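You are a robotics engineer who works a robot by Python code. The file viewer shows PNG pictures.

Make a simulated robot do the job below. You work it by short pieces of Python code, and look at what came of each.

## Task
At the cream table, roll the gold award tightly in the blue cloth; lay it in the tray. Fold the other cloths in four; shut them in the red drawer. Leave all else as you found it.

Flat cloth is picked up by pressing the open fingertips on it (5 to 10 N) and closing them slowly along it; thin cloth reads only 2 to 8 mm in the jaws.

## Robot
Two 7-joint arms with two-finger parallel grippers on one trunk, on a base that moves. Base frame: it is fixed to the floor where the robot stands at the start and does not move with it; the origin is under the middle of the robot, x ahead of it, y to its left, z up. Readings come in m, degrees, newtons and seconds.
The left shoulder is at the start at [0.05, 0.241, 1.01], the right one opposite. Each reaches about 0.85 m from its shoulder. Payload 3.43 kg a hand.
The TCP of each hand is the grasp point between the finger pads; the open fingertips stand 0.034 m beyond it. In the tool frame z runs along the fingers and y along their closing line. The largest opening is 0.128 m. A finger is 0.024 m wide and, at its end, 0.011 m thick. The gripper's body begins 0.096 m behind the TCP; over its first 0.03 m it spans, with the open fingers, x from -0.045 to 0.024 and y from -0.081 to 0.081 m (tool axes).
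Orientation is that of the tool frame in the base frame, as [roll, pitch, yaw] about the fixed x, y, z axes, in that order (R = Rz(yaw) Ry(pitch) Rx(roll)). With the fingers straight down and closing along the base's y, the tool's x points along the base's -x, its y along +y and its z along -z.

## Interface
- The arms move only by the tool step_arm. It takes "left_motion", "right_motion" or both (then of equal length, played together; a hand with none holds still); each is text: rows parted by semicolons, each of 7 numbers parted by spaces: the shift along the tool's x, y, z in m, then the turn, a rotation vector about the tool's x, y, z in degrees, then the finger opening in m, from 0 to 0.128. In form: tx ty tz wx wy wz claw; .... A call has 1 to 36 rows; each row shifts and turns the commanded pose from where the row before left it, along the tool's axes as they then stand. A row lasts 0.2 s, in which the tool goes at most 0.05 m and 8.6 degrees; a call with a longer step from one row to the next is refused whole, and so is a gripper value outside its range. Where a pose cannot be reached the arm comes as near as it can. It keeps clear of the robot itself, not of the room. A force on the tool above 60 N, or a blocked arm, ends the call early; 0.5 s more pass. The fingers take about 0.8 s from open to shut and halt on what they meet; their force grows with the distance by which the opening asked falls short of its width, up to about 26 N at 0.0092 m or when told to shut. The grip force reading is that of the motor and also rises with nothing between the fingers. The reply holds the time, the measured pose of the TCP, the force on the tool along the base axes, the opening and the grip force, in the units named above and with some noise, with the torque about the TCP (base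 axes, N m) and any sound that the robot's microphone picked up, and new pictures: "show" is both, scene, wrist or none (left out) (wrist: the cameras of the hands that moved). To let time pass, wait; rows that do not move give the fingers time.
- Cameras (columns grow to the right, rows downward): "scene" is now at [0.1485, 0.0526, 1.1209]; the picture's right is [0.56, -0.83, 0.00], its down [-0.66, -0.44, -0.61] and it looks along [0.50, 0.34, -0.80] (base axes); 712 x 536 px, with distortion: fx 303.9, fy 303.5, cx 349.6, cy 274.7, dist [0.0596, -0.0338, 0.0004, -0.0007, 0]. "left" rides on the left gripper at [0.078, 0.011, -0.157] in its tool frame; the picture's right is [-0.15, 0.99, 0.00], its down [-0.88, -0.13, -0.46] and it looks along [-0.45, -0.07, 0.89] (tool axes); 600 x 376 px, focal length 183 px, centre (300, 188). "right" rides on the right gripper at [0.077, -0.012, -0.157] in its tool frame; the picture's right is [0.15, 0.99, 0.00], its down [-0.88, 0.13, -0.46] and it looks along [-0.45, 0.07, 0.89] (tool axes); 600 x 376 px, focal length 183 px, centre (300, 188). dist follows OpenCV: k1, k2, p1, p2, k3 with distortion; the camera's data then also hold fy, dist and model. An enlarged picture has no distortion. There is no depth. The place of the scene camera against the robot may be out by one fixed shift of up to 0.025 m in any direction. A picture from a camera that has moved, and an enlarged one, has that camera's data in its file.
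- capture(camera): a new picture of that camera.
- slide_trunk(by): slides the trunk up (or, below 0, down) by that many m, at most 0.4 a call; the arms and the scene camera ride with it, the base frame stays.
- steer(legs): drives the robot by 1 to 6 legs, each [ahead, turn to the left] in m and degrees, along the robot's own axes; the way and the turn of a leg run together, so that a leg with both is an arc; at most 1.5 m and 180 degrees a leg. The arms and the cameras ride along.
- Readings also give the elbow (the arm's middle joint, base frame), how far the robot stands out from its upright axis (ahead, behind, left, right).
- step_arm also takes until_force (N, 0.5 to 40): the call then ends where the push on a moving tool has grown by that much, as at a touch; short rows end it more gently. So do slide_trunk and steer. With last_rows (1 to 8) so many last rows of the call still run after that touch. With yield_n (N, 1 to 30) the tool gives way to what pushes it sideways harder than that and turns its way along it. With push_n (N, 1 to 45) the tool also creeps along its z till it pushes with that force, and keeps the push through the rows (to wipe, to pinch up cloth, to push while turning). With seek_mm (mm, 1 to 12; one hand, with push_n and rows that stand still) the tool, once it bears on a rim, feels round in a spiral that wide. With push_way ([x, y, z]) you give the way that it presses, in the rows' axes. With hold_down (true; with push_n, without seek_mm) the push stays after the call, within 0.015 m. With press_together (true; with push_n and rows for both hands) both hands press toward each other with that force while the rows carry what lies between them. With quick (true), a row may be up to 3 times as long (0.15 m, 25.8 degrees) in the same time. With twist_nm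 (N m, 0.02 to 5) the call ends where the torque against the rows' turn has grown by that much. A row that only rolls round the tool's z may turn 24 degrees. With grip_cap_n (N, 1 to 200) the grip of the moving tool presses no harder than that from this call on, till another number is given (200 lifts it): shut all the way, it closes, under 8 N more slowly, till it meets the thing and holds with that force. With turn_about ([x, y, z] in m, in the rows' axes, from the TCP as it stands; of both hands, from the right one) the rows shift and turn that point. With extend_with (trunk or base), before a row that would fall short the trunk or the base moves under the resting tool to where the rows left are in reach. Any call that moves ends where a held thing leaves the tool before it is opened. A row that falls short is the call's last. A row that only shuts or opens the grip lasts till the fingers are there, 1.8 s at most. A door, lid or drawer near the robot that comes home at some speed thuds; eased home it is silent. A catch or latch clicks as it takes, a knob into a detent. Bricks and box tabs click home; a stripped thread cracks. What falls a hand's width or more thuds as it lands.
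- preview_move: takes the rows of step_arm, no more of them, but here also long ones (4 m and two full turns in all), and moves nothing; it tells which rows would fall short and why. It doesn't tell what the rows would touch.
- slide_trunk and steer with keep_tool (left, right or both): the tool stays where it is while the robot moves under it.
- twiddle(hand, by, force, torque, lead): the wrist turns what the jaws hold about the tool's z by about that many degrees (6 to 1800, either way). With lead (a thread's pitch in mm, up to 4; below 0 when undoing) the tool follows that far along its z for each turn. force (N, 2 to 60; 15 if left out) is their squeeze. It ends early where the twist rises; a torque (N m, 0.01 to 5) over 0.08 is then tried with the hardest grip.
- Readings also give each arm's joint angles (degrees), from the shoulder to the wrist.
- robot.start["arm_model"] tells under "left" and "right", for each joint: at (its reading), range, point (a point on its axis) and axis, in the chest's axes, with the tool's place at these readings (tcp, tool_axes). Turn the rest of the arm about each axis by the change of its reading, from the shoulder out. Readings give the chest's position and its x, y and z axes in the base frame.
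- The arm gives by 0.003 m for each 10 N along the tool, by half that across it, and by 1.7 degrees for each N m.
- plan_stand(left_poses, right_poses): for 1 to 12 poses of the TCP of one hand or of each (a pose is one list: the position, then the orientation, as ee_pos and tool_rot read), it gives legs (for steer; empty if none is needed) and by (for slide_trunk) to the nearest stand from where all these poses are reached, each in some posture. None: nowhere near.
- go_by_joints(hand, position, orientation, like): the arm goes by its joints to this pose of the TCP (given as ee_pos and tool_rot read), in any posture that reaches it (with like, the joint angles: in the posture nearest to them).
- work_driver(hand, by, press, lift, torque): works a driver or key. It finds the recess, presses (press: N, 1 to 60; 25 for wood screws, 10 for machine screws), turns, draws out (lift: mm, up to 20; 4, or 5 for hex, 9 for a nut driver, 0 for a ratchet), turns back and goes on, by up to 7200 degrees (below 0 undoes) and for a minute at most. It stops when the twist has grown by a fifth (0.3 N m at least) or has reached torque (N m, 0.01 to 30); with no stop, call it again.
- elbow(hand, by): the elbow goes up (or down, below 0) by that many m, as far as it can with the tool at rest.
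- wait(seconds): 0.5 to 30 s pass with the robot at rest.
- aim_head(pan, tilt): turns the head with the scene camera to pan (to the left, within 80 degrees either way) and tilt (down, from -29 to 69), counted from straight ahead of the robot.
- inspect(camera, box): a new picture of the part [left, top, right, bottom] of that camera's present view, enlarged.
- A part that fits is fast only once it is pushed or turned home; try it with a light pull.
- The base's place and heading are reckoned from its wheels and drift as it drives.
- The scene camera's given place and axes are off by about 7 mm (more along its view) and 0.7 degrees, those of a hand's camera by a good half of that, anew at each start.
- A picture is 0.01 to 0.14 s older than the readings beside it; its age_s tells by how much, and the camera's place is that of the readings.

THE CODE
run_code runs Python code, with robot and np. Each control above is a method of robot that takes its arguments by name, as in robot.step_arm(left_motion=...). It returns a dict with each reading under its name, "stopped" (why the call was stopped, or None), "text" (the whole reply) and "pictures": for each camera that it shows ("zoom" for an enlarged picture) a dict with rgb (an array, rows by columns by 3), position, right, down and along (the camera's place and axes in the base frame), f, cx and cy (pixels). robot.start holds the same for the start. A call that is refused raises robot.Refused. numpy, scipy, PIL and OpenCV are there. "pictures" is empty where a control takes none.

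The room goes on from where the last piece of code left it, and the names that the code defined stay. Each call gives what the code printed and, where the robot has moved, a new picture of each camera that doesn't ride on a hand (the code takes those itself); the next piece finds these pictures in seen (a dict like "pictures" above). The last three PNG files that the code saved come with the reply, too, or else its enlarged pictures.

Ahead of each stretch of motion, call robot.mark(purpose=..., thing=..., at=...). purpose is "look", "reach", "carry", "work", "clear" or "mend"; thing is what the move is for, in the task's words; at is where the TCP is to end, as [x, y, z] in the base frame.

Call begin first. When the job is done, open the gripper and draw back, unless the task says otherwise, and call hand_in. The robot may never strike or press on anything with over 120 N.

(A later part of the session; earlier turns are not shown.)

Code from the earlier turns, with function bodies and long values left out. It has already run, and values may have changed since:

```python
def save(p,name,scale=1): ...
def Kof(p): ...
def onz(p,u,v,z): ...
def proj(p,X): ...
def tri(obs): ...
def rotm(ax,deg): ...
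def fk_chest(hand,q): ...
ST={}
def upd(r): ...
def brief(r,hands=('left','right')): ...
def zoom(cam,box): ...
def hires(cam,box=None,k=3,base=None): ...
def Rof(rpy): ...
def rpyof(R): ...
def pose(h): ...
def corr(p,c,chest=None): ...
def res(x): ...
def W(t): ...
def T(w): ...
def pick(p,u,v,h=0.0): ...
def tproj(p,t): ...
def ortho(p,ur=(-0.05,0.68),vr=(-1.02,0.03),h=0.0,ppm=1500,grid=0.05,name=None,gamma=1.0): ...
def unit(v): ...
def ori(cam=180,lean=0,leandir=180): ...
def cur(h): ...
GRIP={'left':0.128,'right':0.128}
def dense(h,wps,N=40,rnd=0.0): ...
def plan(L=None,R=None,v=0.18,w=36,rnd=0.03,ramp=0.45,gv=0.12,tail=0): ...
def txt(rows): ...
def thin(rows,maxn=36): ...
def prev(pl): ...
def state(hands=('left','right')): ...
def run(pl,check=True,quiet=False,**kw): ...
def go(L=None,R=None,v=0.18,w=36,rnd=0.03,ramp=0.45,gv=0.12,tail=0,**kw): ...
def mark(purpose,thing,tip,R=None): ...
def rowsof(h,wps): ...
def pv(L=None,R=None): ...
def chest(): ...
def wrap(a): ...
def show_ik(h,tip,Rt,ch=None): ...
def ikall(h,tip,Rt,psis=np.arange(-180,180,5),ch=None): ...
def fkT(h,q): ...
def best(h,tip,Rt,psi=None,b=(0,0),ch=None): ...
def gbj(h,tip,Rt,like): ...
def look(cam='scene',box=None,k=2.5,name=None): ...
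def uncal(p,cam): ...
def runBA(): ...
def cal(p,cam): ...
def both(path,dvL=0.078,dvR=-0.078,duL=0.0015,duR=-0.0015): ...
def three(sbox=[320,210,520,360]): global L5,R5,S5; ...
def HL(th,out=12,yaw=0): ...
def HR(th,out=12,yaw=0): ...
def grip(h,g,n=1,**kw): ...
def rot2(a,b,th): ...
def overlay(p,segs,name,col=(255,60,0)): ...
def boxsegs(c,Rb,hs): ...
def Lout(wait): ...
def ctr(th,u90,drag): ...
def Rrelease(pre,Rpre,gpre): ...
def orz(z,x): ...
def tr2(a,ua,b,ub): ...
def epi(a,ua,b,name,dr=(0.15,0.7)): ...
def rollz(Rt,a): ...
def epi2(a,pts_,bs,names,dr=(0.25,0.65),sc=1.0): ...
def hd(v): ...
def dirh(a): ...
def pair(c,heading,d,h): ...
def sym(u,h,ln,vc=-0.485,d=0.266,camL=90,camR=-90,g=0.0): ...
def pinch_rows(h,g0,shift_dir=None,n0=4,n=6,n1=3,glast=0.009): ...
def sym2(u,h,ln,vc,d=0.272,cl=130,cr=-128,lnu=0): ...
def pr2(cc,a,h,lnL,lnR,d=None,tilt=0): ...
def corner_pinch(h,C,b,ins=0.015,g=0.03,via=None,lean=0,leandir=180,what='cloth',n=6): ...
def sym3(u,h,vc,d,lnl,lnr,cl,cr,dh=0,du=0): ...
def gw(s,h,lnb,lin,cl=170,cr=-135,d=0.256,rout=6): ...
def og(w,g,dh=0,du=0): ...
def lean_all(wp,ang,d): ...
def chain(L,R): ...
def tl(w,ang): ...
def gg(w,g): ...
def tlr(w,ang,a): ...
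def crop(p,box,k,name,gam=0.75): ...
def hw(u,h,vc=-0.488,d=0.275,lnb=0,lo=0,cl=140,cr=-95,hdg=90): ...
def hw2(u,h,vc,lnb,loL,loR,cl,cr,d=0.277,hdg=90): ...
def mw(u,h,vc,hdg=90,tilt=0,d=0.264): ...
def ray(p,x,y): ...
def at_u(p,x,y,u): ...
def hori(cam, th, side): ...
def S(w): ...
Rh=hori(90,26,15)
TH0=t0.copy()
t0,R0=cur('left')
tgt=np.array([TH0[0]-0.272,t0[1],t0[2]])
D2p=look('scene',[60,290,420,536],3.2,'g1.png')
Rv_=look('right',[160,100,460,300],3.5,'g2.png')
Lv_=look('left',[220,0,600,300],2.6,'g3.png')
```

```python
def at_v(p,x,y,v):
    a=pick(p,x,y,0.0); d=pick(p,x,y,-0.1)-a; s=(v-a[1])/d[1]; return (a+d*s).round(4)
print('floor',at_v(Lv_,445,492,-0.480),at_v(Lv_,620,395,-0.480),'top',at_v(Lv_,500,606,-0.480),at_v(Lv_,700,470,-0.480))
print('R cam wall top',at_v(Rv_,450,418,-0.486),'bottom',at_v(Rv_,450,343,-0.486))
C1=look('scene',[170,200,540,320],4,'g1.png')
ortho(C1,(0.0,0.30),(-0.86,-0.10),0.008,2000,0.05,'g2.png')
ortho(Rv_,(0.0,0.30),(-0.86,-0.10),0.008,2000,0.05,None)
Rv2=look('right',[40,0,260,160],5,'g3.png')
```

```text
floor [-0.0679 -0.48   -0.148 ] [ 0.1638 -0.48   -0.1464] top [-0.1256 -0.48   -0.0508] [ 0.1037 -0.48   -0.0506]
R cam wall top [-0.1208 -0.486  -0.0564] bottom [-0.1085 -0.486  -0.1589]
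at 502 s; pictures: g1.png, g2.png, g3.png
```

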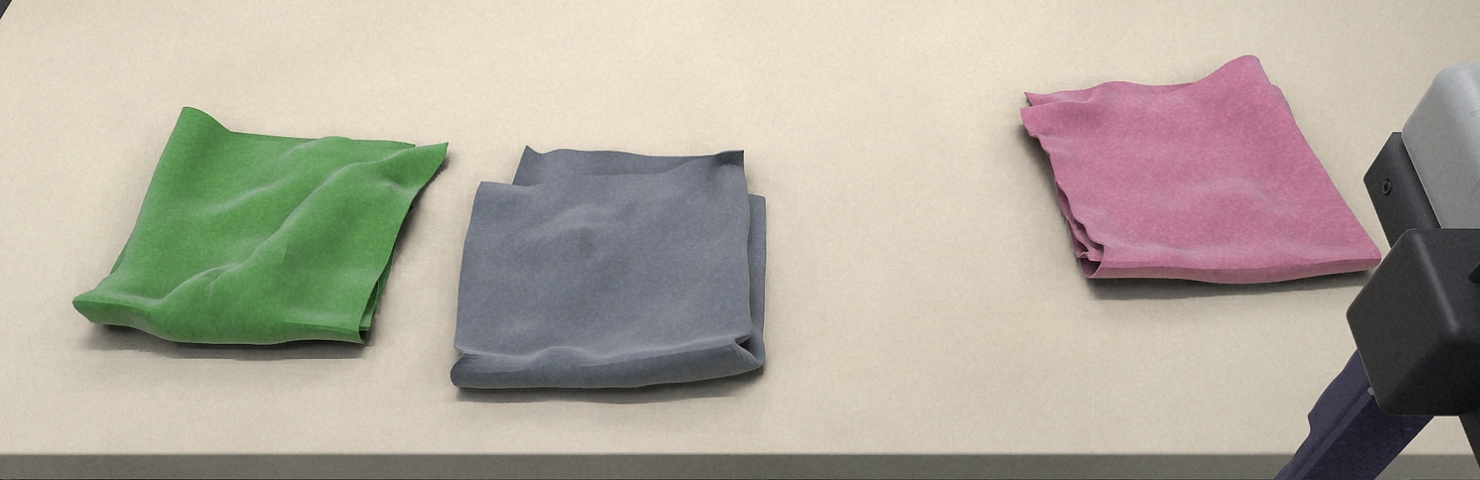

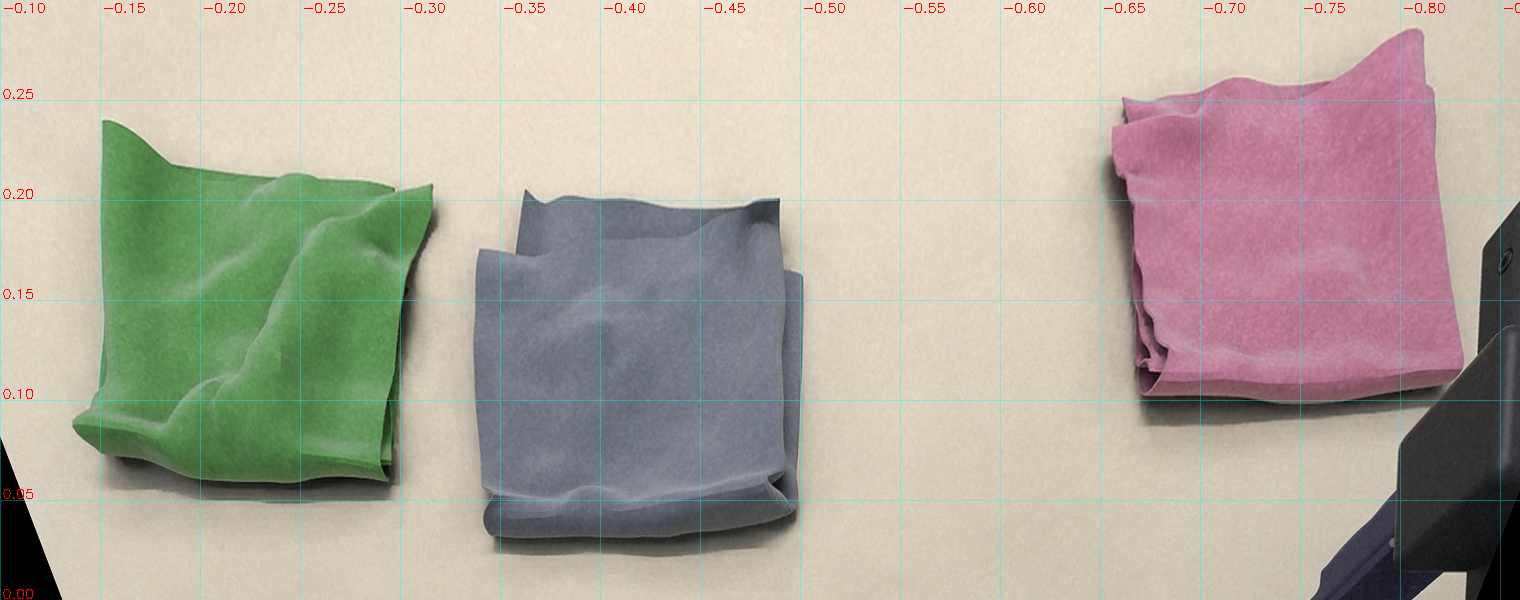

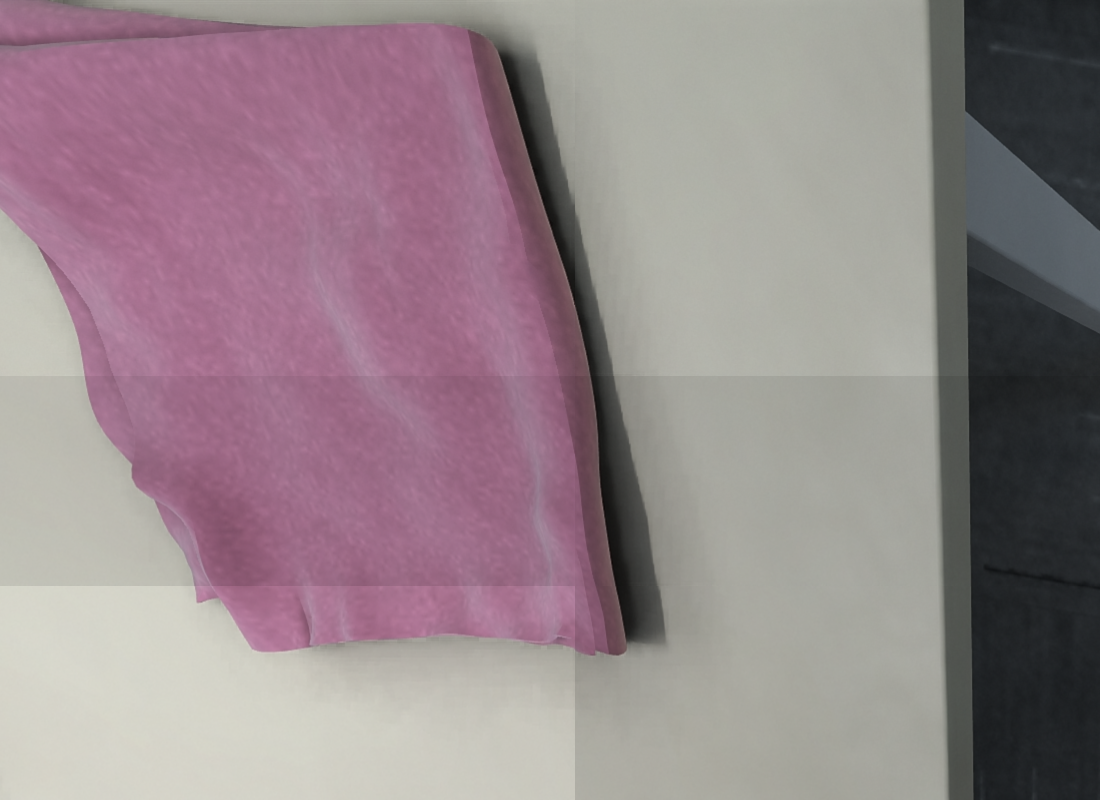

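```python
t0,R0=cur('left')
PG=np.array([0.072,-0.223,0]); RG=ori(86,5,180)
GRIP['left']=0.022
La=[(t0-0.035*R0[:,2],R0,0.022),(t0-0.035*R0[:,2]+[0.0,0.015,0.09],hori(90,20,12),0.03),(np.array([-0.20,-0.25,0.07]),hori(88,10,5),0.044),(PG+[-0.01,0,0.085],RG,0.044),(PG+[0,0,0.045],RG,0.044)]
pl=plan(La,None,[0.09,0.15,0.19,0.2,0.12],36,0.025); t=prev(pl); print(t)
if t.startswith('every'):
    mark('clear','red drawer',La[1][0],La[1][1]); grip('left',0.022)
    pl=plan(La,None,[0.09,0.15,0.19,0.2,0.12],36,0.025)
    mark('reach','green cloth',PG,RG); r=run(pl)
    Lh=look('left',[200,60,420,230],5,'g2.png')
```

```text
left hand would fall short: row 3, 4, 5, 6, 7, 8, 9, 10, 11 (row 3: joint 4 at its end (1 is at the shoulder); short by 0.012 m and 0.0 degrees; another posture of the arm reaches the last pose; with extend_with the robot looks for a place from which the rows are in reach)
at 502 s; pictures: scene
```

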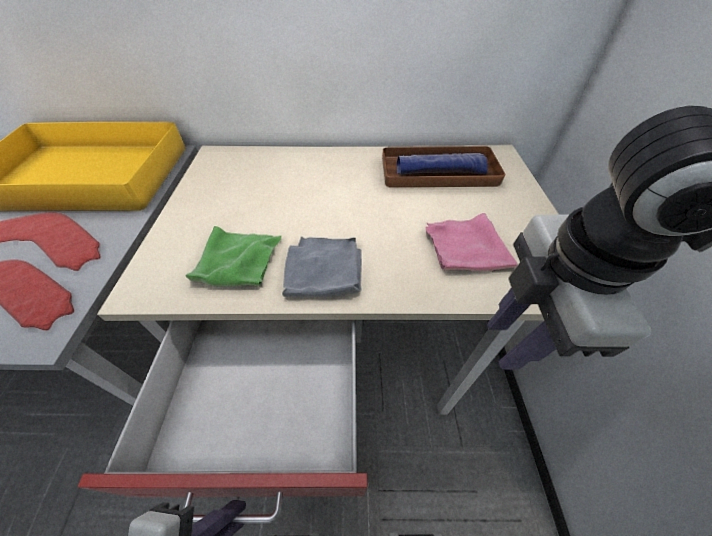

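```python
for s1,s2 in((28,42),(32,48),(35,55)):
    La=[(t0+[-0.012,0.008,0.03],hori(90,24,s1),0.022),(np.array([-0.305,-0.275,-0.005]),hori(90,14,s2),0.028),(np.array([-0.20,-0.25,0.055]),hori(88,8,25),0.044),(PG+[-0.03,0,0.085],hori(86,5,4),0.044),(PG+[0,0,0.045],RG,0.044)]
    pl=plan(La,None,[0.09,0.15,0.19,0.2,0.12],36,0.02); t=prev(pl); print(s1,s2,len(pl['left']),t[:250])
    if t.startswith('every'): break
```

```text
28 42 19 left hand would fall short: row 17, 18, 19 (row 17: joint 1, 2 at its end (1 is at the shoulder); short by 0.004 m and 0.0 degrees; another posture of the arm reaches the last pose; with extend_with the robot looks for a place from which the rows are
32 48 19 every row is in reach
at 502 s; pictures: scene
```

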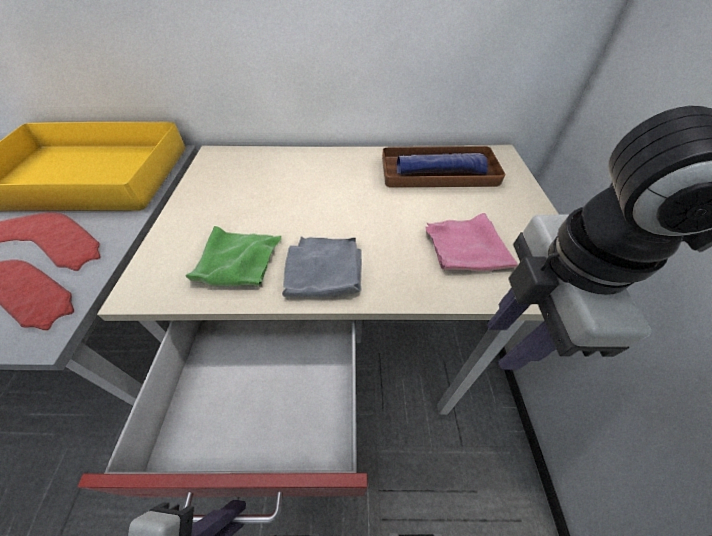

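```python
w1=(t0-0.023*R0[:,2],hori(90,26,21),0.022)
dz=np.array([0,0,0.075])
rest=[(np.array([-0.285,-0.285,0.003]),hori(90,12,20),0.028),(np.array([-0.18,-0.255,0.055]),hori(88,7,10),0.044),(PG+[-0.03,0,0.085],hori(86,5,2),0.044),(PG+[0,0,0.045],RG,0.044)]
La=[w1]+[(t-dz,R_,g) for t,R_,g in rest]
pl=plan(La,None,[0.07,0.12,0.19,0.2,0.12],36,0.008); print(prev(pl)[:400])
c,C=chest()
for t,R_,g in La:
    o=best('left',t,R_); print(t.round(3), None if o is None else (o['q'].round(),o['psi']))
```

```text
left hand would fall short: row 5, 6, 7 (row 5: joint 4 at its end (1 is at the shoulder); short by 0.023 m and 6.0 degrees; another posture of the arm reaches the last pose; with extend_with the robot looks for a place from which the rows are in reach)
[-0.303 -0.296 -0.092] (array([-24.,  77., -56., 141., -20., -40.,   2.]), 135)
[-0.285 -0.285 -0.072] (array([-23.,  77., -34., 144.,  30., -48., -26.]), 100)
[-0.18  -0.255 -0.02 ] (array([ 25.,  68., -50., 136.,  59., -77., -34.]), 80)
[ 0.042 -0.223  0.01 ] (array([ 78.,  45., -89.,  86.,  80., -77., -53.]), 90)
[ 0.072 -0.223 -0.03 ] (array([ 67.,  37., -77.,  74.,  70., -80., -59.]), 80)
at 502 s; pictures: scene
```

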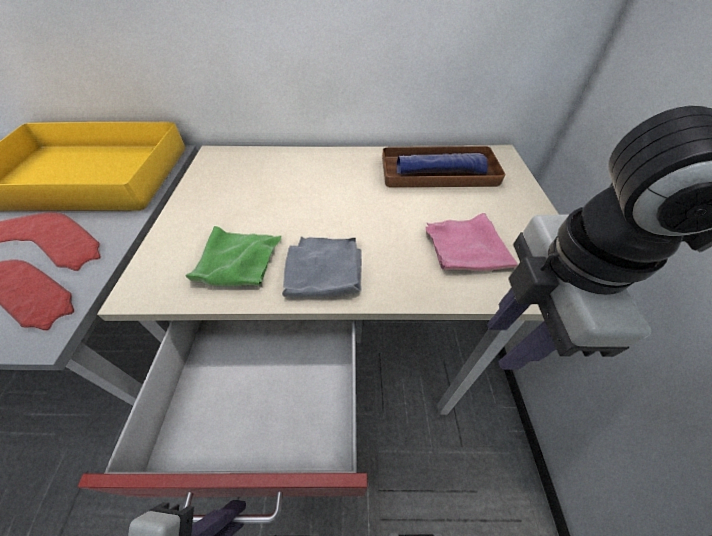

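```python
w1=(t0-0.023*R0[:,2],hori(90,25,25),0.022)
rest=[(np.array([-0.295,-0.29,-0.003]),hori(90,6,28),0.028),(np.array([-0.19,-0.26,0.04]),hori(88,3,14),0.044),(PG+[-0.05,0,0.085],hori(86,5,2),0.044),(PG+[0,0,0.045],RG,0.044)]
La=[w1]+[(t-dz,R_,g) for t,R_,g in rest]
pl=plan(La,None,[0.07,0.12,0.19,0.2,0.12],36,0.008); print(prev(pl)[:400])
for t,R_,g in La:
    o=best('left',t,R_); print(t.round(3), None if o is None else (o['q'].round(),o['psi']))
```

```text
every row is in reach
[-0.303 -0.296 -0.092] (array([-22.,  80., -57., 139., -20., -32.,   5.]), 140)
[-0.295 -0.29  -0.078] (array([-31.,  77., -24., 138.,  53., -40., -43.]), 105)
[-0.19  -0.26  -0.035] (array([ 12.,  64., -37., 132.,  63., -78., -41.]), 75)
[ 0.022 -0.223  0.01 ] (array([ 78.,  48., -89.,  92.,  79., -77., -50.]), 90)
[ 0.072 -0.223 -0.03 ] (array([ 67.,  37., -77.,  74.,  70., -80., -59.]), 80)
at 502 s; pictures: scene
```

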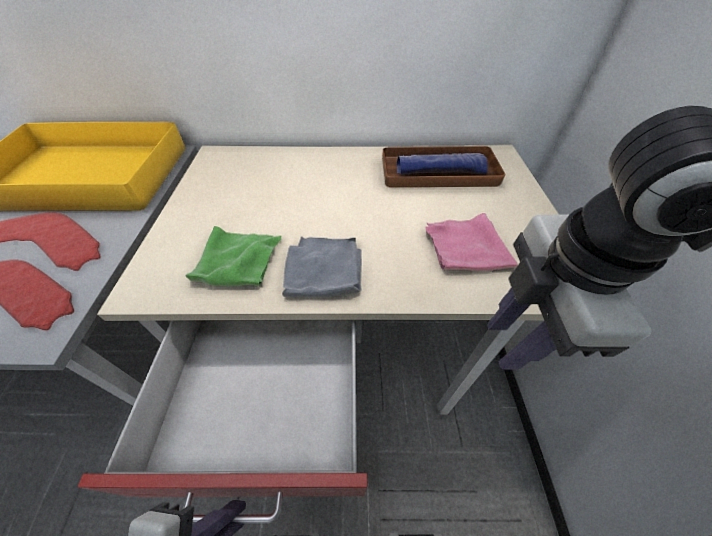

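```python
mark('clear','red drawer',w1[0]+dz,w1[1])
grip('left',0.022); state(['left'])
r=go([w1],v=0.07,w=30,quiet=False)
r=upd(robot.slide_trunk(by=0.075)); print(r['stopped'],ST['trunk travel left (down, up)']); state()
mark('reach','green cloth',PG,RG)
r=go(rest,v=[0.12,0.19,0.2,0.12],w=36,rnd=0.015)
Lh=look('left',[200,60,420,230],5,'g2.png')
```

```text
grip left None 0.0217 0.0 [ 2.8 -0.1 -1.2]
 left: tip [-0.2942 -0.3021 -0.1117] z [ 0.43 -0.26 -0.87] x [ 0.11  0.97 -0.24] F [ 2.8 -0.1 -1.2] w 0.0217 gf 0.0 q [30.3, 68.1, -113.7, 139.0, -23.2, -58.3, 16.5] elb [-0.39  0.04  0.25]
t=504.8 rows=4 stopped=None ["left joints allow a turn about the tool's z of: [200.0, -160.0]"]
 left: tip [-0.3089 -0.2941 -0.0894] z [ 0.36 -0.43 -0.83] x [ 0.18  0.9  -0.38] F [ 1.8 -2.  -1.5] w 0.0217 gf 0.1 q [32.7, 81.9, -114.1, 139.7, -26.3, -34.6, 17.4] elb [-0.42  0.06  0.31]
None [-0.398, 0.003]
 left: tip [-0.3092 -0.2946 -0.0152] z [ 0.36 -0.43 -0.83] x [ 0.18  0.9  -0.38] F [ 0.   0.  -0.7] w 0.0217 gf 0.2 q [33.4, 81.8, -115.0, 139.8, -26.6, -34.8, 17.7] elb [-0.42  0.06  0.39]
 right: tip [-0.129  -0.6803  0.1943] z [ 0.07  0.   -1.  ] x [ 0. -1. -0.] F [ 1.8 -0.3  0.3] w 0.0423 gf 0.1 q [82.3, 53.9, -77.4, 129.0, 86.8, -96.8, -15.5] elb [-0.24 -0.96  0.42]
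t=509.8 rows=16 stopped=None ["left joints allow a turn about the tool's z of: [110.0, -230.0]"]
 left: tip [ 0.0723 -0.2239  0.0458] z [ 0.09  0.   -1.  ] x [0.07 1.   0.01] F [-1.  -1.2  1. ] w 0.0437 gf 0.1 q [80.1, 37.5, -98.3, 73.7, 83.0, -70.2, -56.3] elb [-0.19 -0.07  0.4 ]
at 510 s; pictures: scene, g2.png
```

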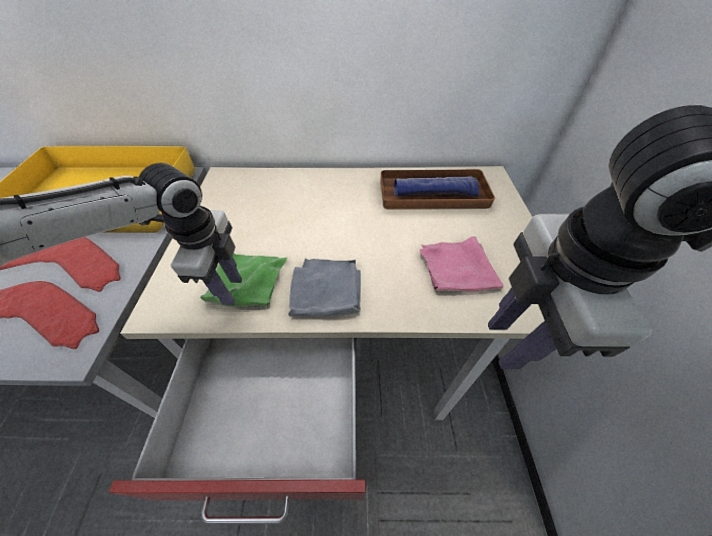

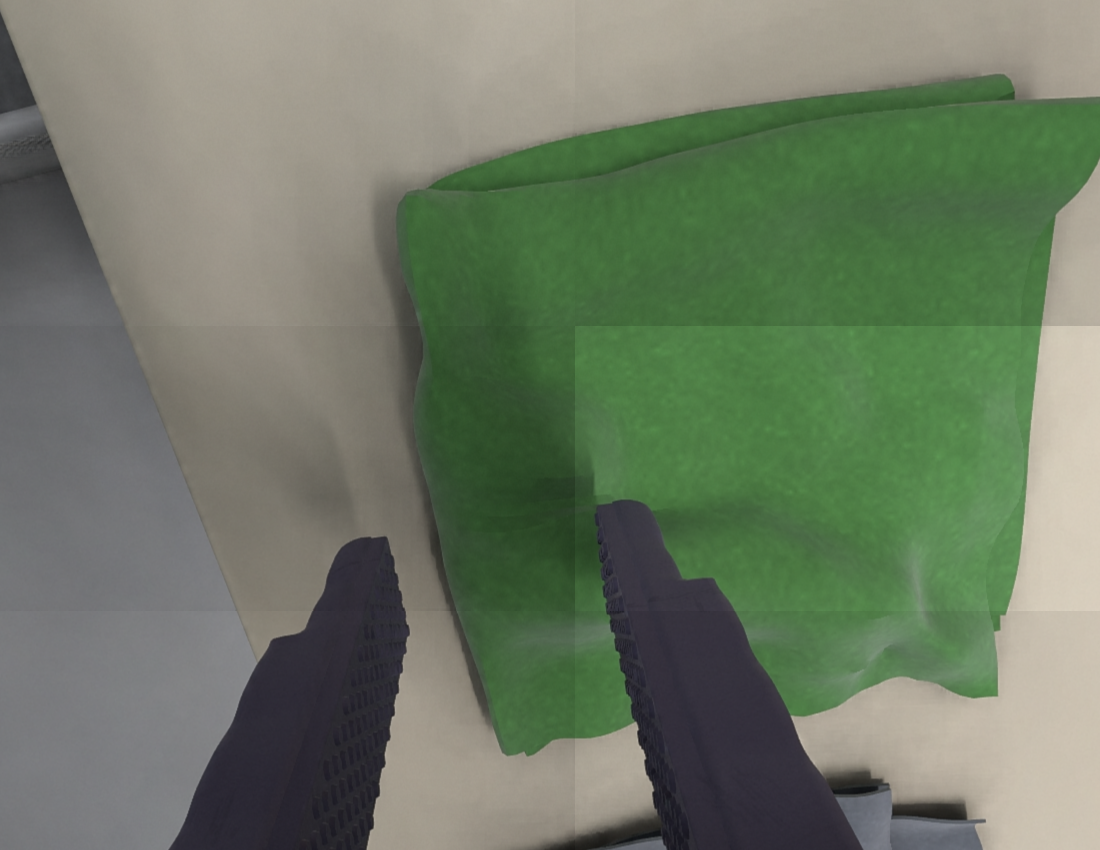

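```python
e=[pick(Lh,x,y,0.014) for x,y in((415,410),(422,470),(437,540))]; print(e, pick(Lh,400,200,0.02),pick(Lh,505,752,0.012))
ue=e[1][0]; PG=np.array([ue-0.004+0.022,-0.223,0]); print(PG)
mark('work','green cloth',PG,RG)
go([(PG+[0,0,0.009],RG,0.044)],v=0.06,quiet=True); state(['left'])
r=run({'left':pinch_rows('left',0.044,n0=5,glast=0.014)},push_n=7); GRIP['left']=0.0
Lh=look('left',[200,60,420,230],5,'g2.png')
```

```text
[array([ 0.0635, -0.1921,  0.014 ]), array([ 0.0614, -0.2064,  0.014 ]), array([ 0.0604, -0.2246,  0.014 ])] [ 0.0721 -0.1484  0.02  ] [ 0.063  -0.2922  0.012 ]
[ 0.0794 -0.223   0.    ]
 left: tip [ 0.0792 -0.2227  0.009 ] z [ 0.09  0.   -1.  ] x [0.07 1.   0.01] F [ 0.2 -1.3  1.5] w 0.0437 gf 0.1 q [76.1, 34.7, -98.2, 67.7, 81.9, -66.6, -58.7] elb [-0.19 -0.08  0.38]
t=520.4 rows=14 stopped=None ["left joints allow a turn about the tool's z of: [110.0, -230.0]"]
 left: tip [ 0.0821 -0.2235  0.0015] z [ 0.09 -0.   -1.  ] x [0.07 1.   0.  ] F [-0.1 -0.5  6.7] w 0.0088 gf 12.6 q [75.0, 33.9, -97.7, 65.8, 82.0, -65.7, -59.7] elb [-0.19 -0.08  0.37]
at 520 s; pictures: scene, g2.png
```

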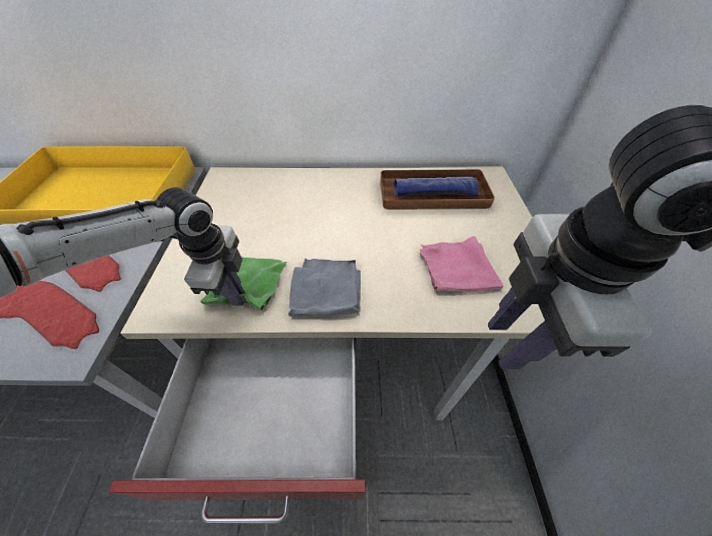

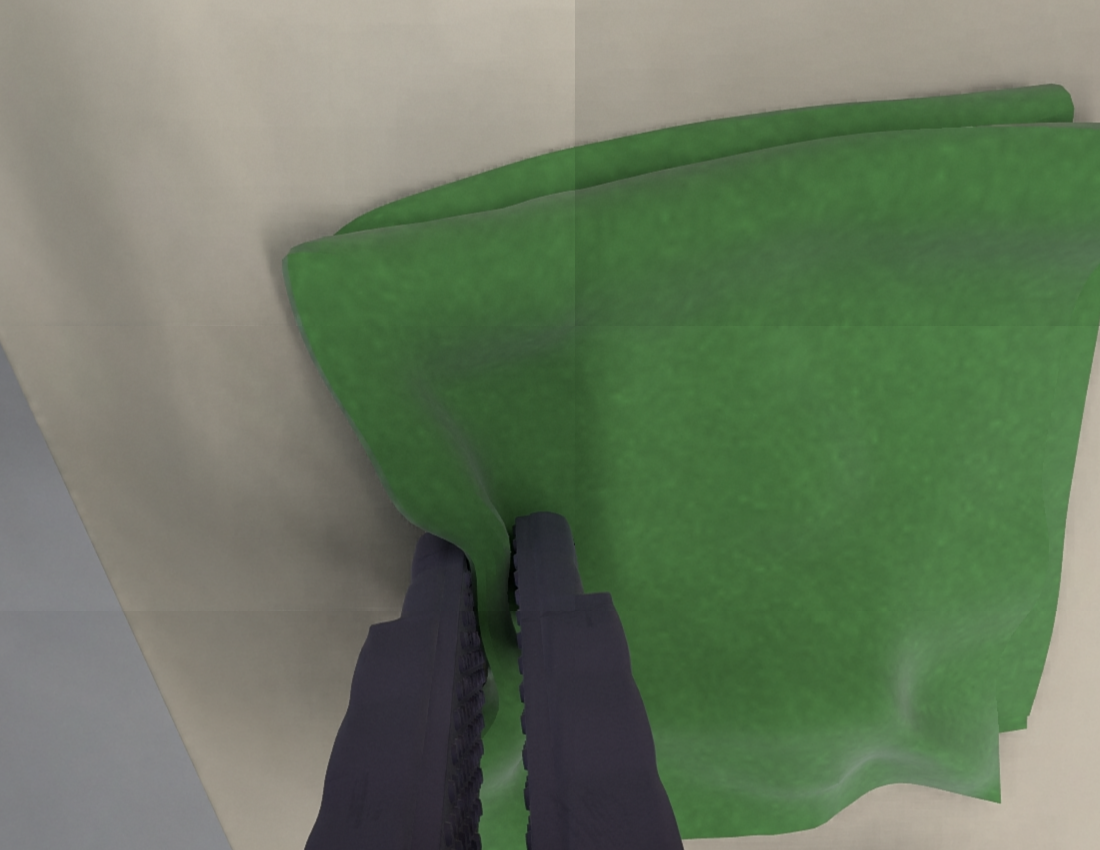

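```python
La=[(np.array([0.10,-0.223,0.07]),ori(87,14,180),0.0),(np.array([0.085,-0.22,0.155]),ori(89,20,180),0.0),(np.array([-0.03,-0.21,0.15]),ori(90,20,180),0.0),(np.array([-0.06,-0.208,0.07]),ori(90,20,180),0.0)]
mark('carry','green cloth',[-0.19,-0.208,-0.12],La[-1][1])
r=go(La,v=[0.1,0.13,0.13,0.12],w=30,rnd=0.04)
p=look('scene',[130,230,380,480],4,'g1.png')
Lh=look('left',[200,60,420,230],5,'g2.png')
Rv_=look('right',[160,100,460,300],3.5,'g3.png')
```

```text
t=524.3 rows=17 stopped=None ["left joints allow a turn about the tool's z of: [160.0, -200.0]"]
 left: tip [-0.0605 -0.2077  0.0661] z [ 0.34  0.   -0.94] x [-0.  1. -0.] F [ 0.9 -0.3  1.6] w 0.0084 gf 11.3 q [78.1, 65.7, -102.5, 123.9, 53.6, -65.1, -22.6] elb [-0.31  0.03  0.41]
at 527 s; pictures: scene, g1.png, g2.png, g3.png
```

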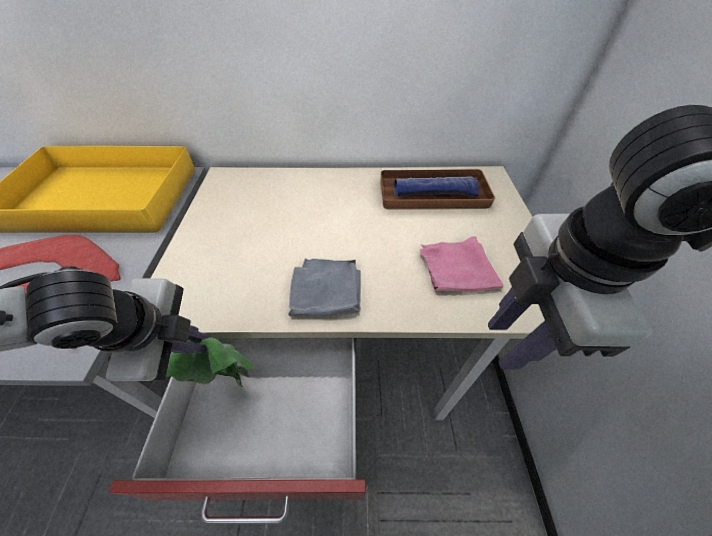

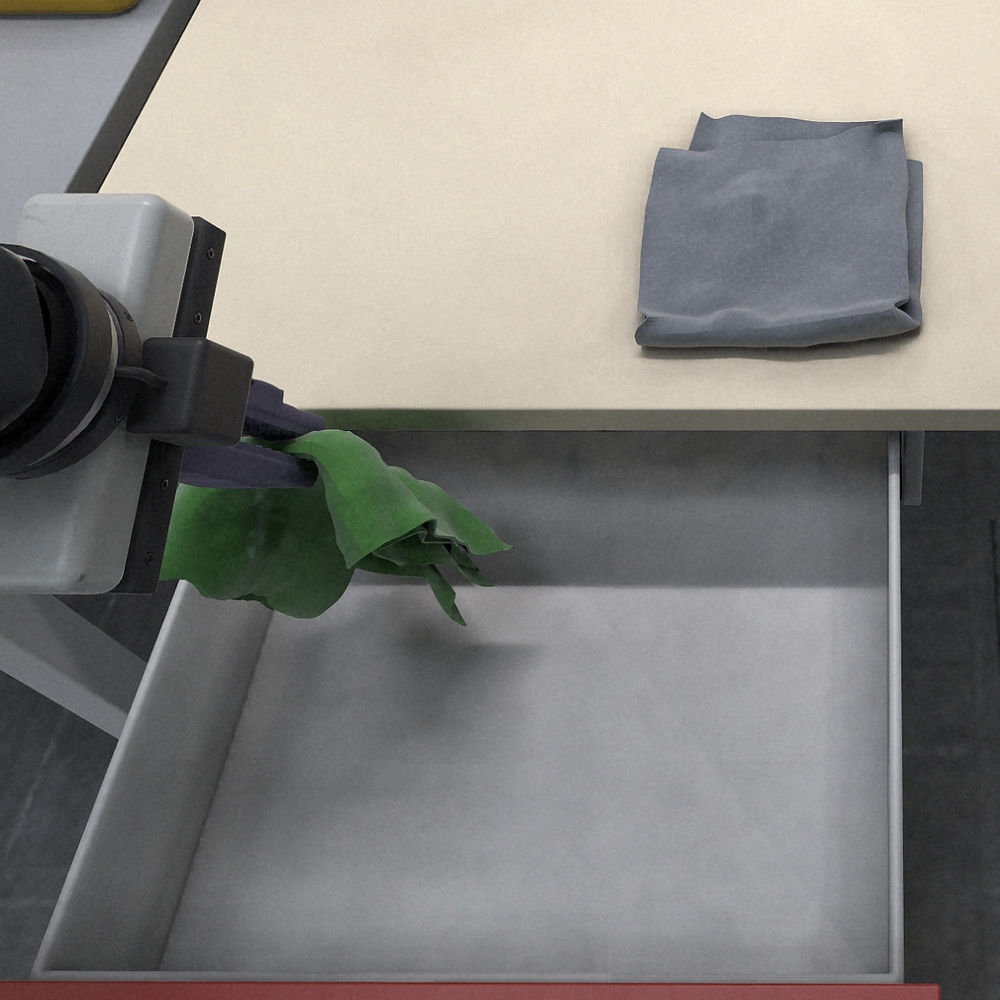

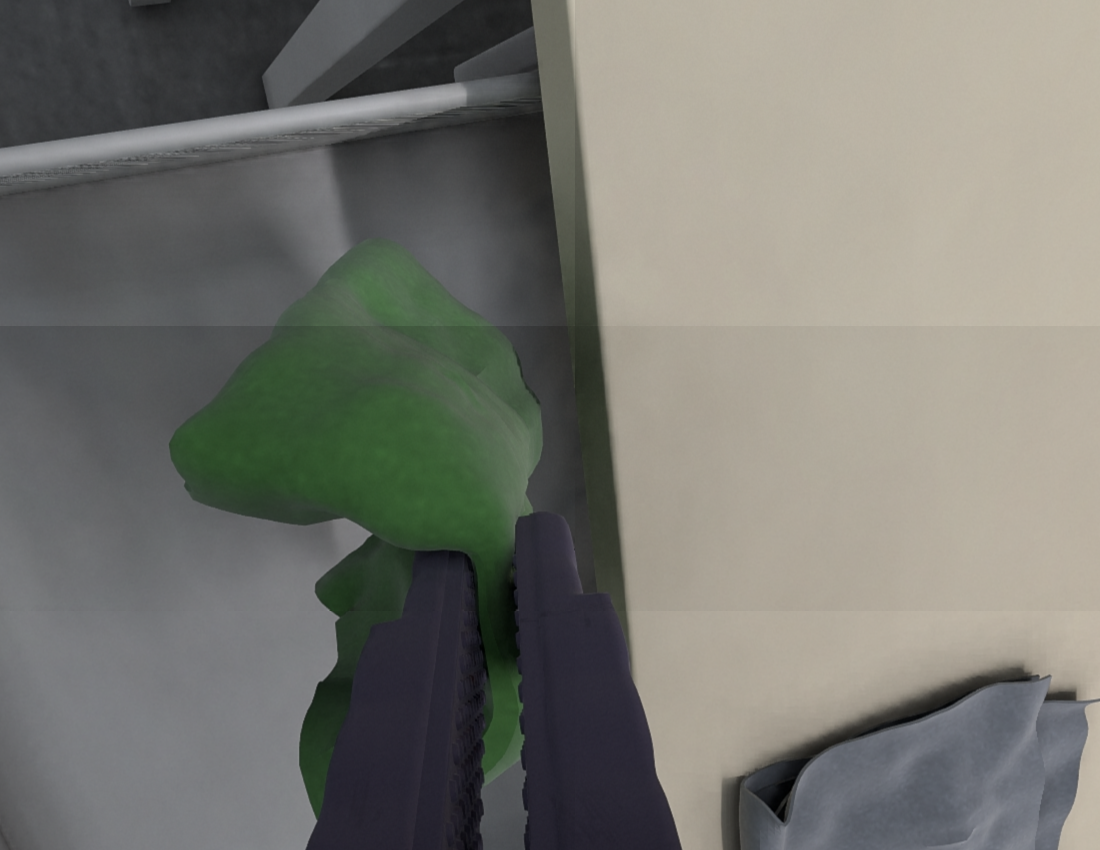

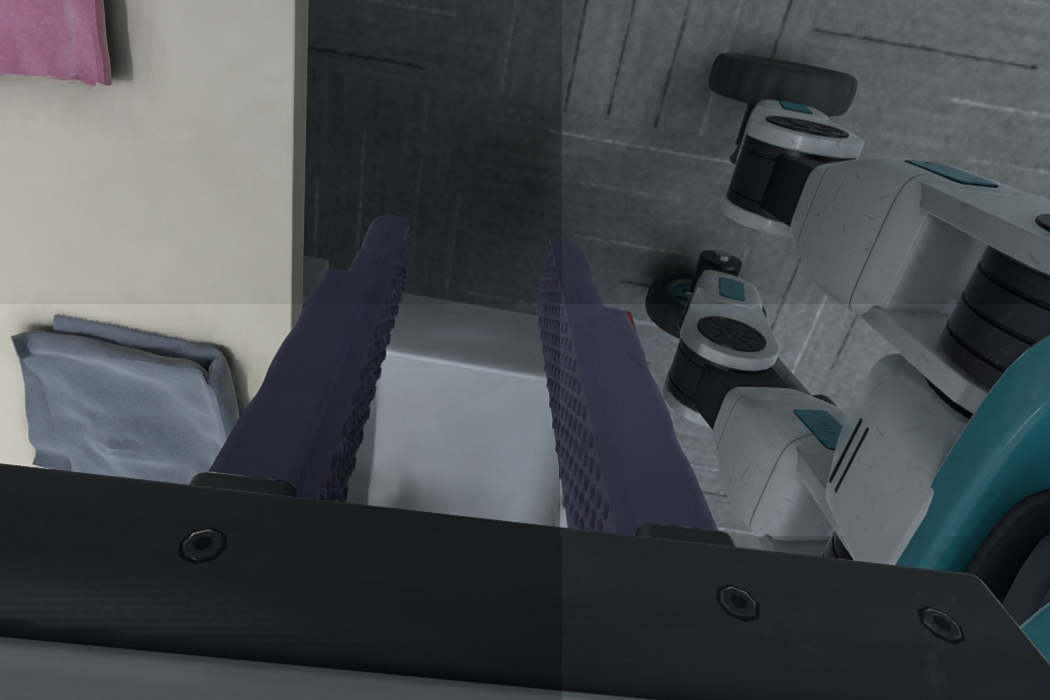

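```python
print(tr2(p,(465,625),Lh,(318,590)))
La=[(np.array([-0.045,-0.208,0.005]),ori(90,26,180),0.0),(np.array([-0.075,-0.208,-0.028]),ori(90,28,180),0.0),(np.array([-0.125,-0.208,-0.062]),ori(90,24,180),0.0)]
r=go(La,v=0.10,w=30,rnd=0.02)
p=look('scene',[130,280,380,500],4,'g1.png')
Lh=look('left',[200,40,460,230],4,'g2.png')
```

```text
(array([-0.089 , -0.2557, -0.0739]), 0.0007)
t=529.3 rows=11 stopped=None ["left joints allow a turn about the tool's z of: [190.0, -270.0]"]
 left: tip [-0.1251 -0.2072 -0.0622] z [ 0.41  0.   -0.91] x [0.01 1.   0.  ] F [ 2.7  0.3 -0.4] w 0.0084 gf 11.7 q [56.2, 63.1, -110.2, 120.4, 16.8, -54.7, -1.4] elb [-0.32  0.03  0.35]
at 529 s; pictures: scene, g1.png, g2.png
```

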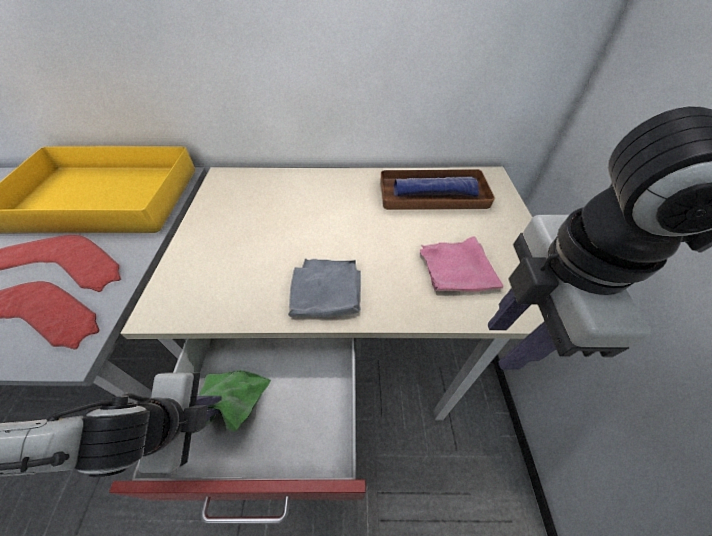

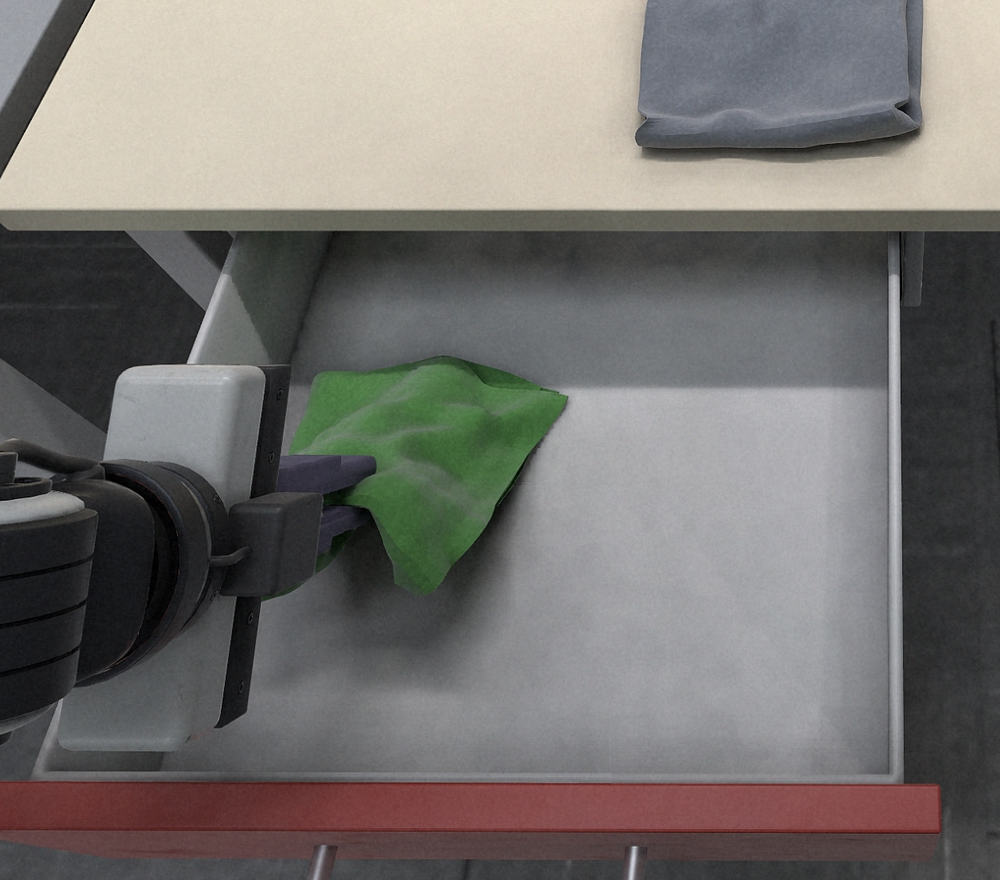

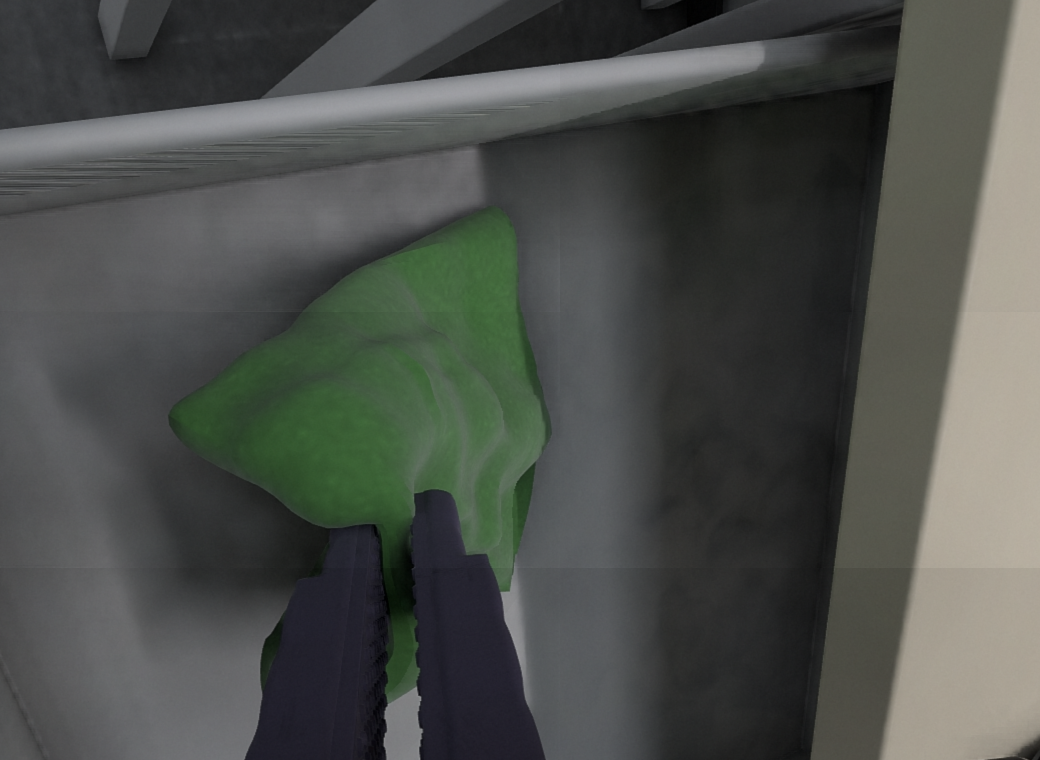

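```python
print('R corner',tr2(p,(425,590),Lh,(263,672)),'far',pick(p,567,398,-0.14),pick(p,315,376,-0.14),pick(Lh,500,210,-0.14),'L corner',[pick(Lh,170,415,h).round(3) for h in(-0.09,-0.11)])
La=[(np.array([-0.165,-0.208,-0.075]),ori(90,16,180),0.0),(np.array([-0.178,-0.208,-0.10]),ori(90,10,180),0.0),(np.array([-0.175,-0.208,-0.134]),ori(90,6,180),0.0)]
r=go(La,v=0.08,w=30,rnd=0.015)
p=look('scene',[130,280,380,500],4,'g1.png')
Lh=look('left',[200,40,460,230],4,'g2.png')
```

```text
R corner (array([-0.1663, -0.2482, -0.0883]), 0.0) far [-0.0498 -0.2895 -0.14  ] [-0.0365 -0.1354 -0.14  ] [-0.0366 -0.1337 -0.14  ] L corner [array([-0.171, -0.166, -0.09 ]), array([-0.169, -0.17 , -0.11 ])]
t=531.5 rows=9 stopped=None ["left joints allow a turn about the tool's z of: [180.0, -270.0]"]
 left: tip [-0.1751 -0.2079 -0.134 ] z [ 0.1   0.   -0.99] x [-0.  1.  0.] F [-0.1  0.3  0.8] w 0.0084 gf 11.6 q [57.0, 54.7, -114.1, 106.8, 40.9, -49.7, -13.9] elb [-0.29  0.    0.33]
at 532 s; pictures: scene, g1.png, g2.png
```

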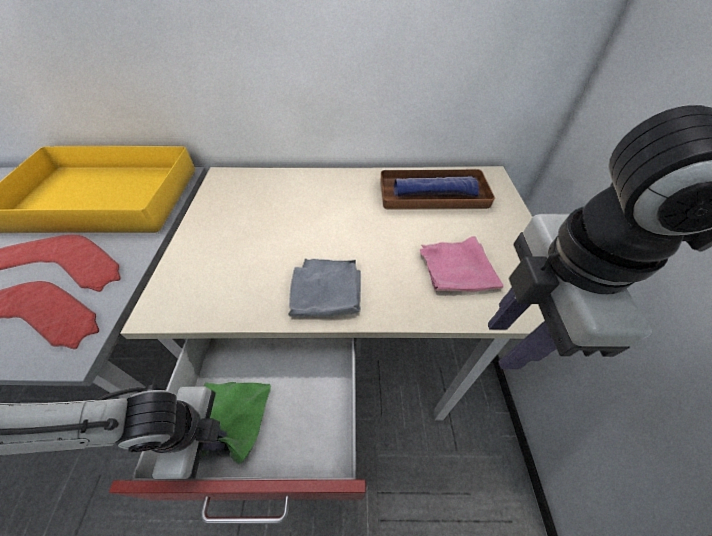

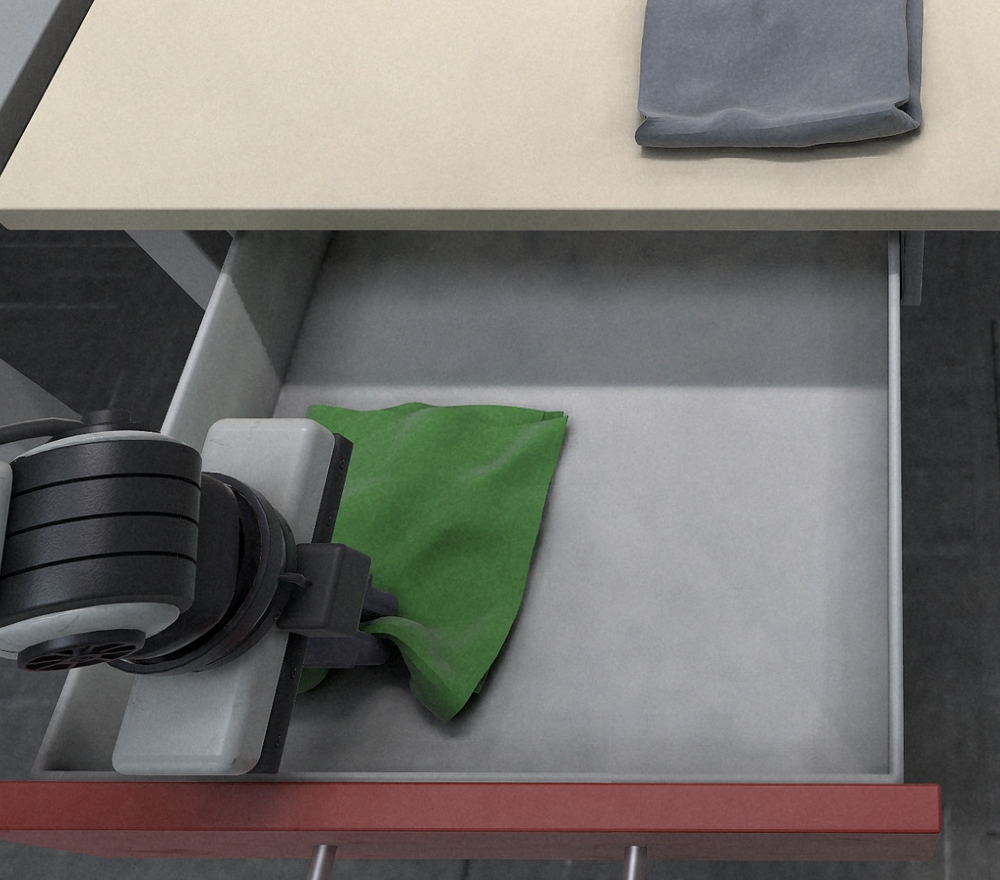

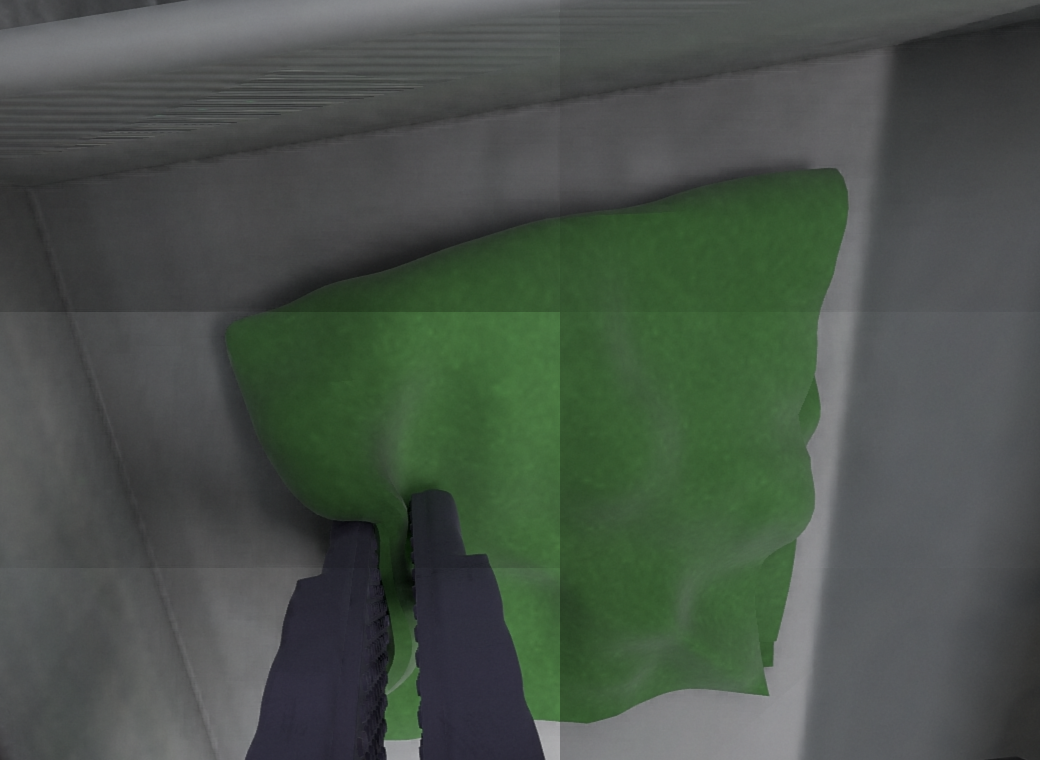

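```python
t0,R0=cur('left'); GRIP['left']=0.0084
mark('clear','green cloth',t0+[0,0,0.15],R0)
r=go([(t0+[-0.006,0,0.002],R0,0.036)],v=0.05,gv=0.06,ramp=0.2,tail=1,quiet=True)
PY=np.array([0.05,-0.419,0]); RY=ori(92,5,180)
PP=np.array([0.116,-0.748,0]); RP=ori(-87,7,180)
La=[(t0+[-0.006,0,0.06],R0,0.04),(np.array([-0.16,-0.23,0.03]),ori(90,5,180),0.044),(PY+[-0.03,0.02,0.09],RY,0.044),(PY+[0,0,0.05],RY,0.044)]
tR,RR=cur('right')
Ra=[(tR+[0.03,-0.008,-0.01],RR,0.044),(np.array([-0.02,-0.71,0.15]),ori(-89,5,180),0.044),(PP+[-0.015,0,0.085],RP,0.044),(PP+[0,0,0.05],RP,0.044)]
mark('reach','gray cloth and pink cloth',PY,RY)
r=go(La,Ra,v=[0.1,0.17,0.19,0.12],w=36)
p=look('scene',[130,280,380,500],4,'g1.png')
Lh=look('left',[200,60,420,230],5,'g2.png')
Rh_=look('right',[180,60,400,230],5,'g3.png')
```

```text
t=536.6 rows=17 stopped=None ["left joints allow a turn about the tool's z of: [140.0, -240.0]", "right joints allow a turn about the tool's z of: [240.0, -110.0]"]
 left: tip [ 0.05   -0.4193  0.0502] z [ 0.08 -0.   -1.  ] x [-0.03  1.   -0.  ] F [-0.7  0.1  1.9] w 0.0423 gf 0.1 q [78.7, 14.3, -95.9, 70.7, 78.1, -75.6, -29.8] elb [-0.15 -0.18  0.38]
 right: tip [ 0.1162 -0.7483  0.0497] z [ 0.12  0.   -0.99] x [ 0.05 -1.    0.01] F [-0.4  1.6 -1. ] w 0.0423 gf 0.1 q [72.5, 33.6, -82.5, 62.8, 74.6, -75.4, -62.4] elb [-0.18 -0.88  0.37]
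at 537 s; pictures: scene, g1.png, g2.png, g3.png
```

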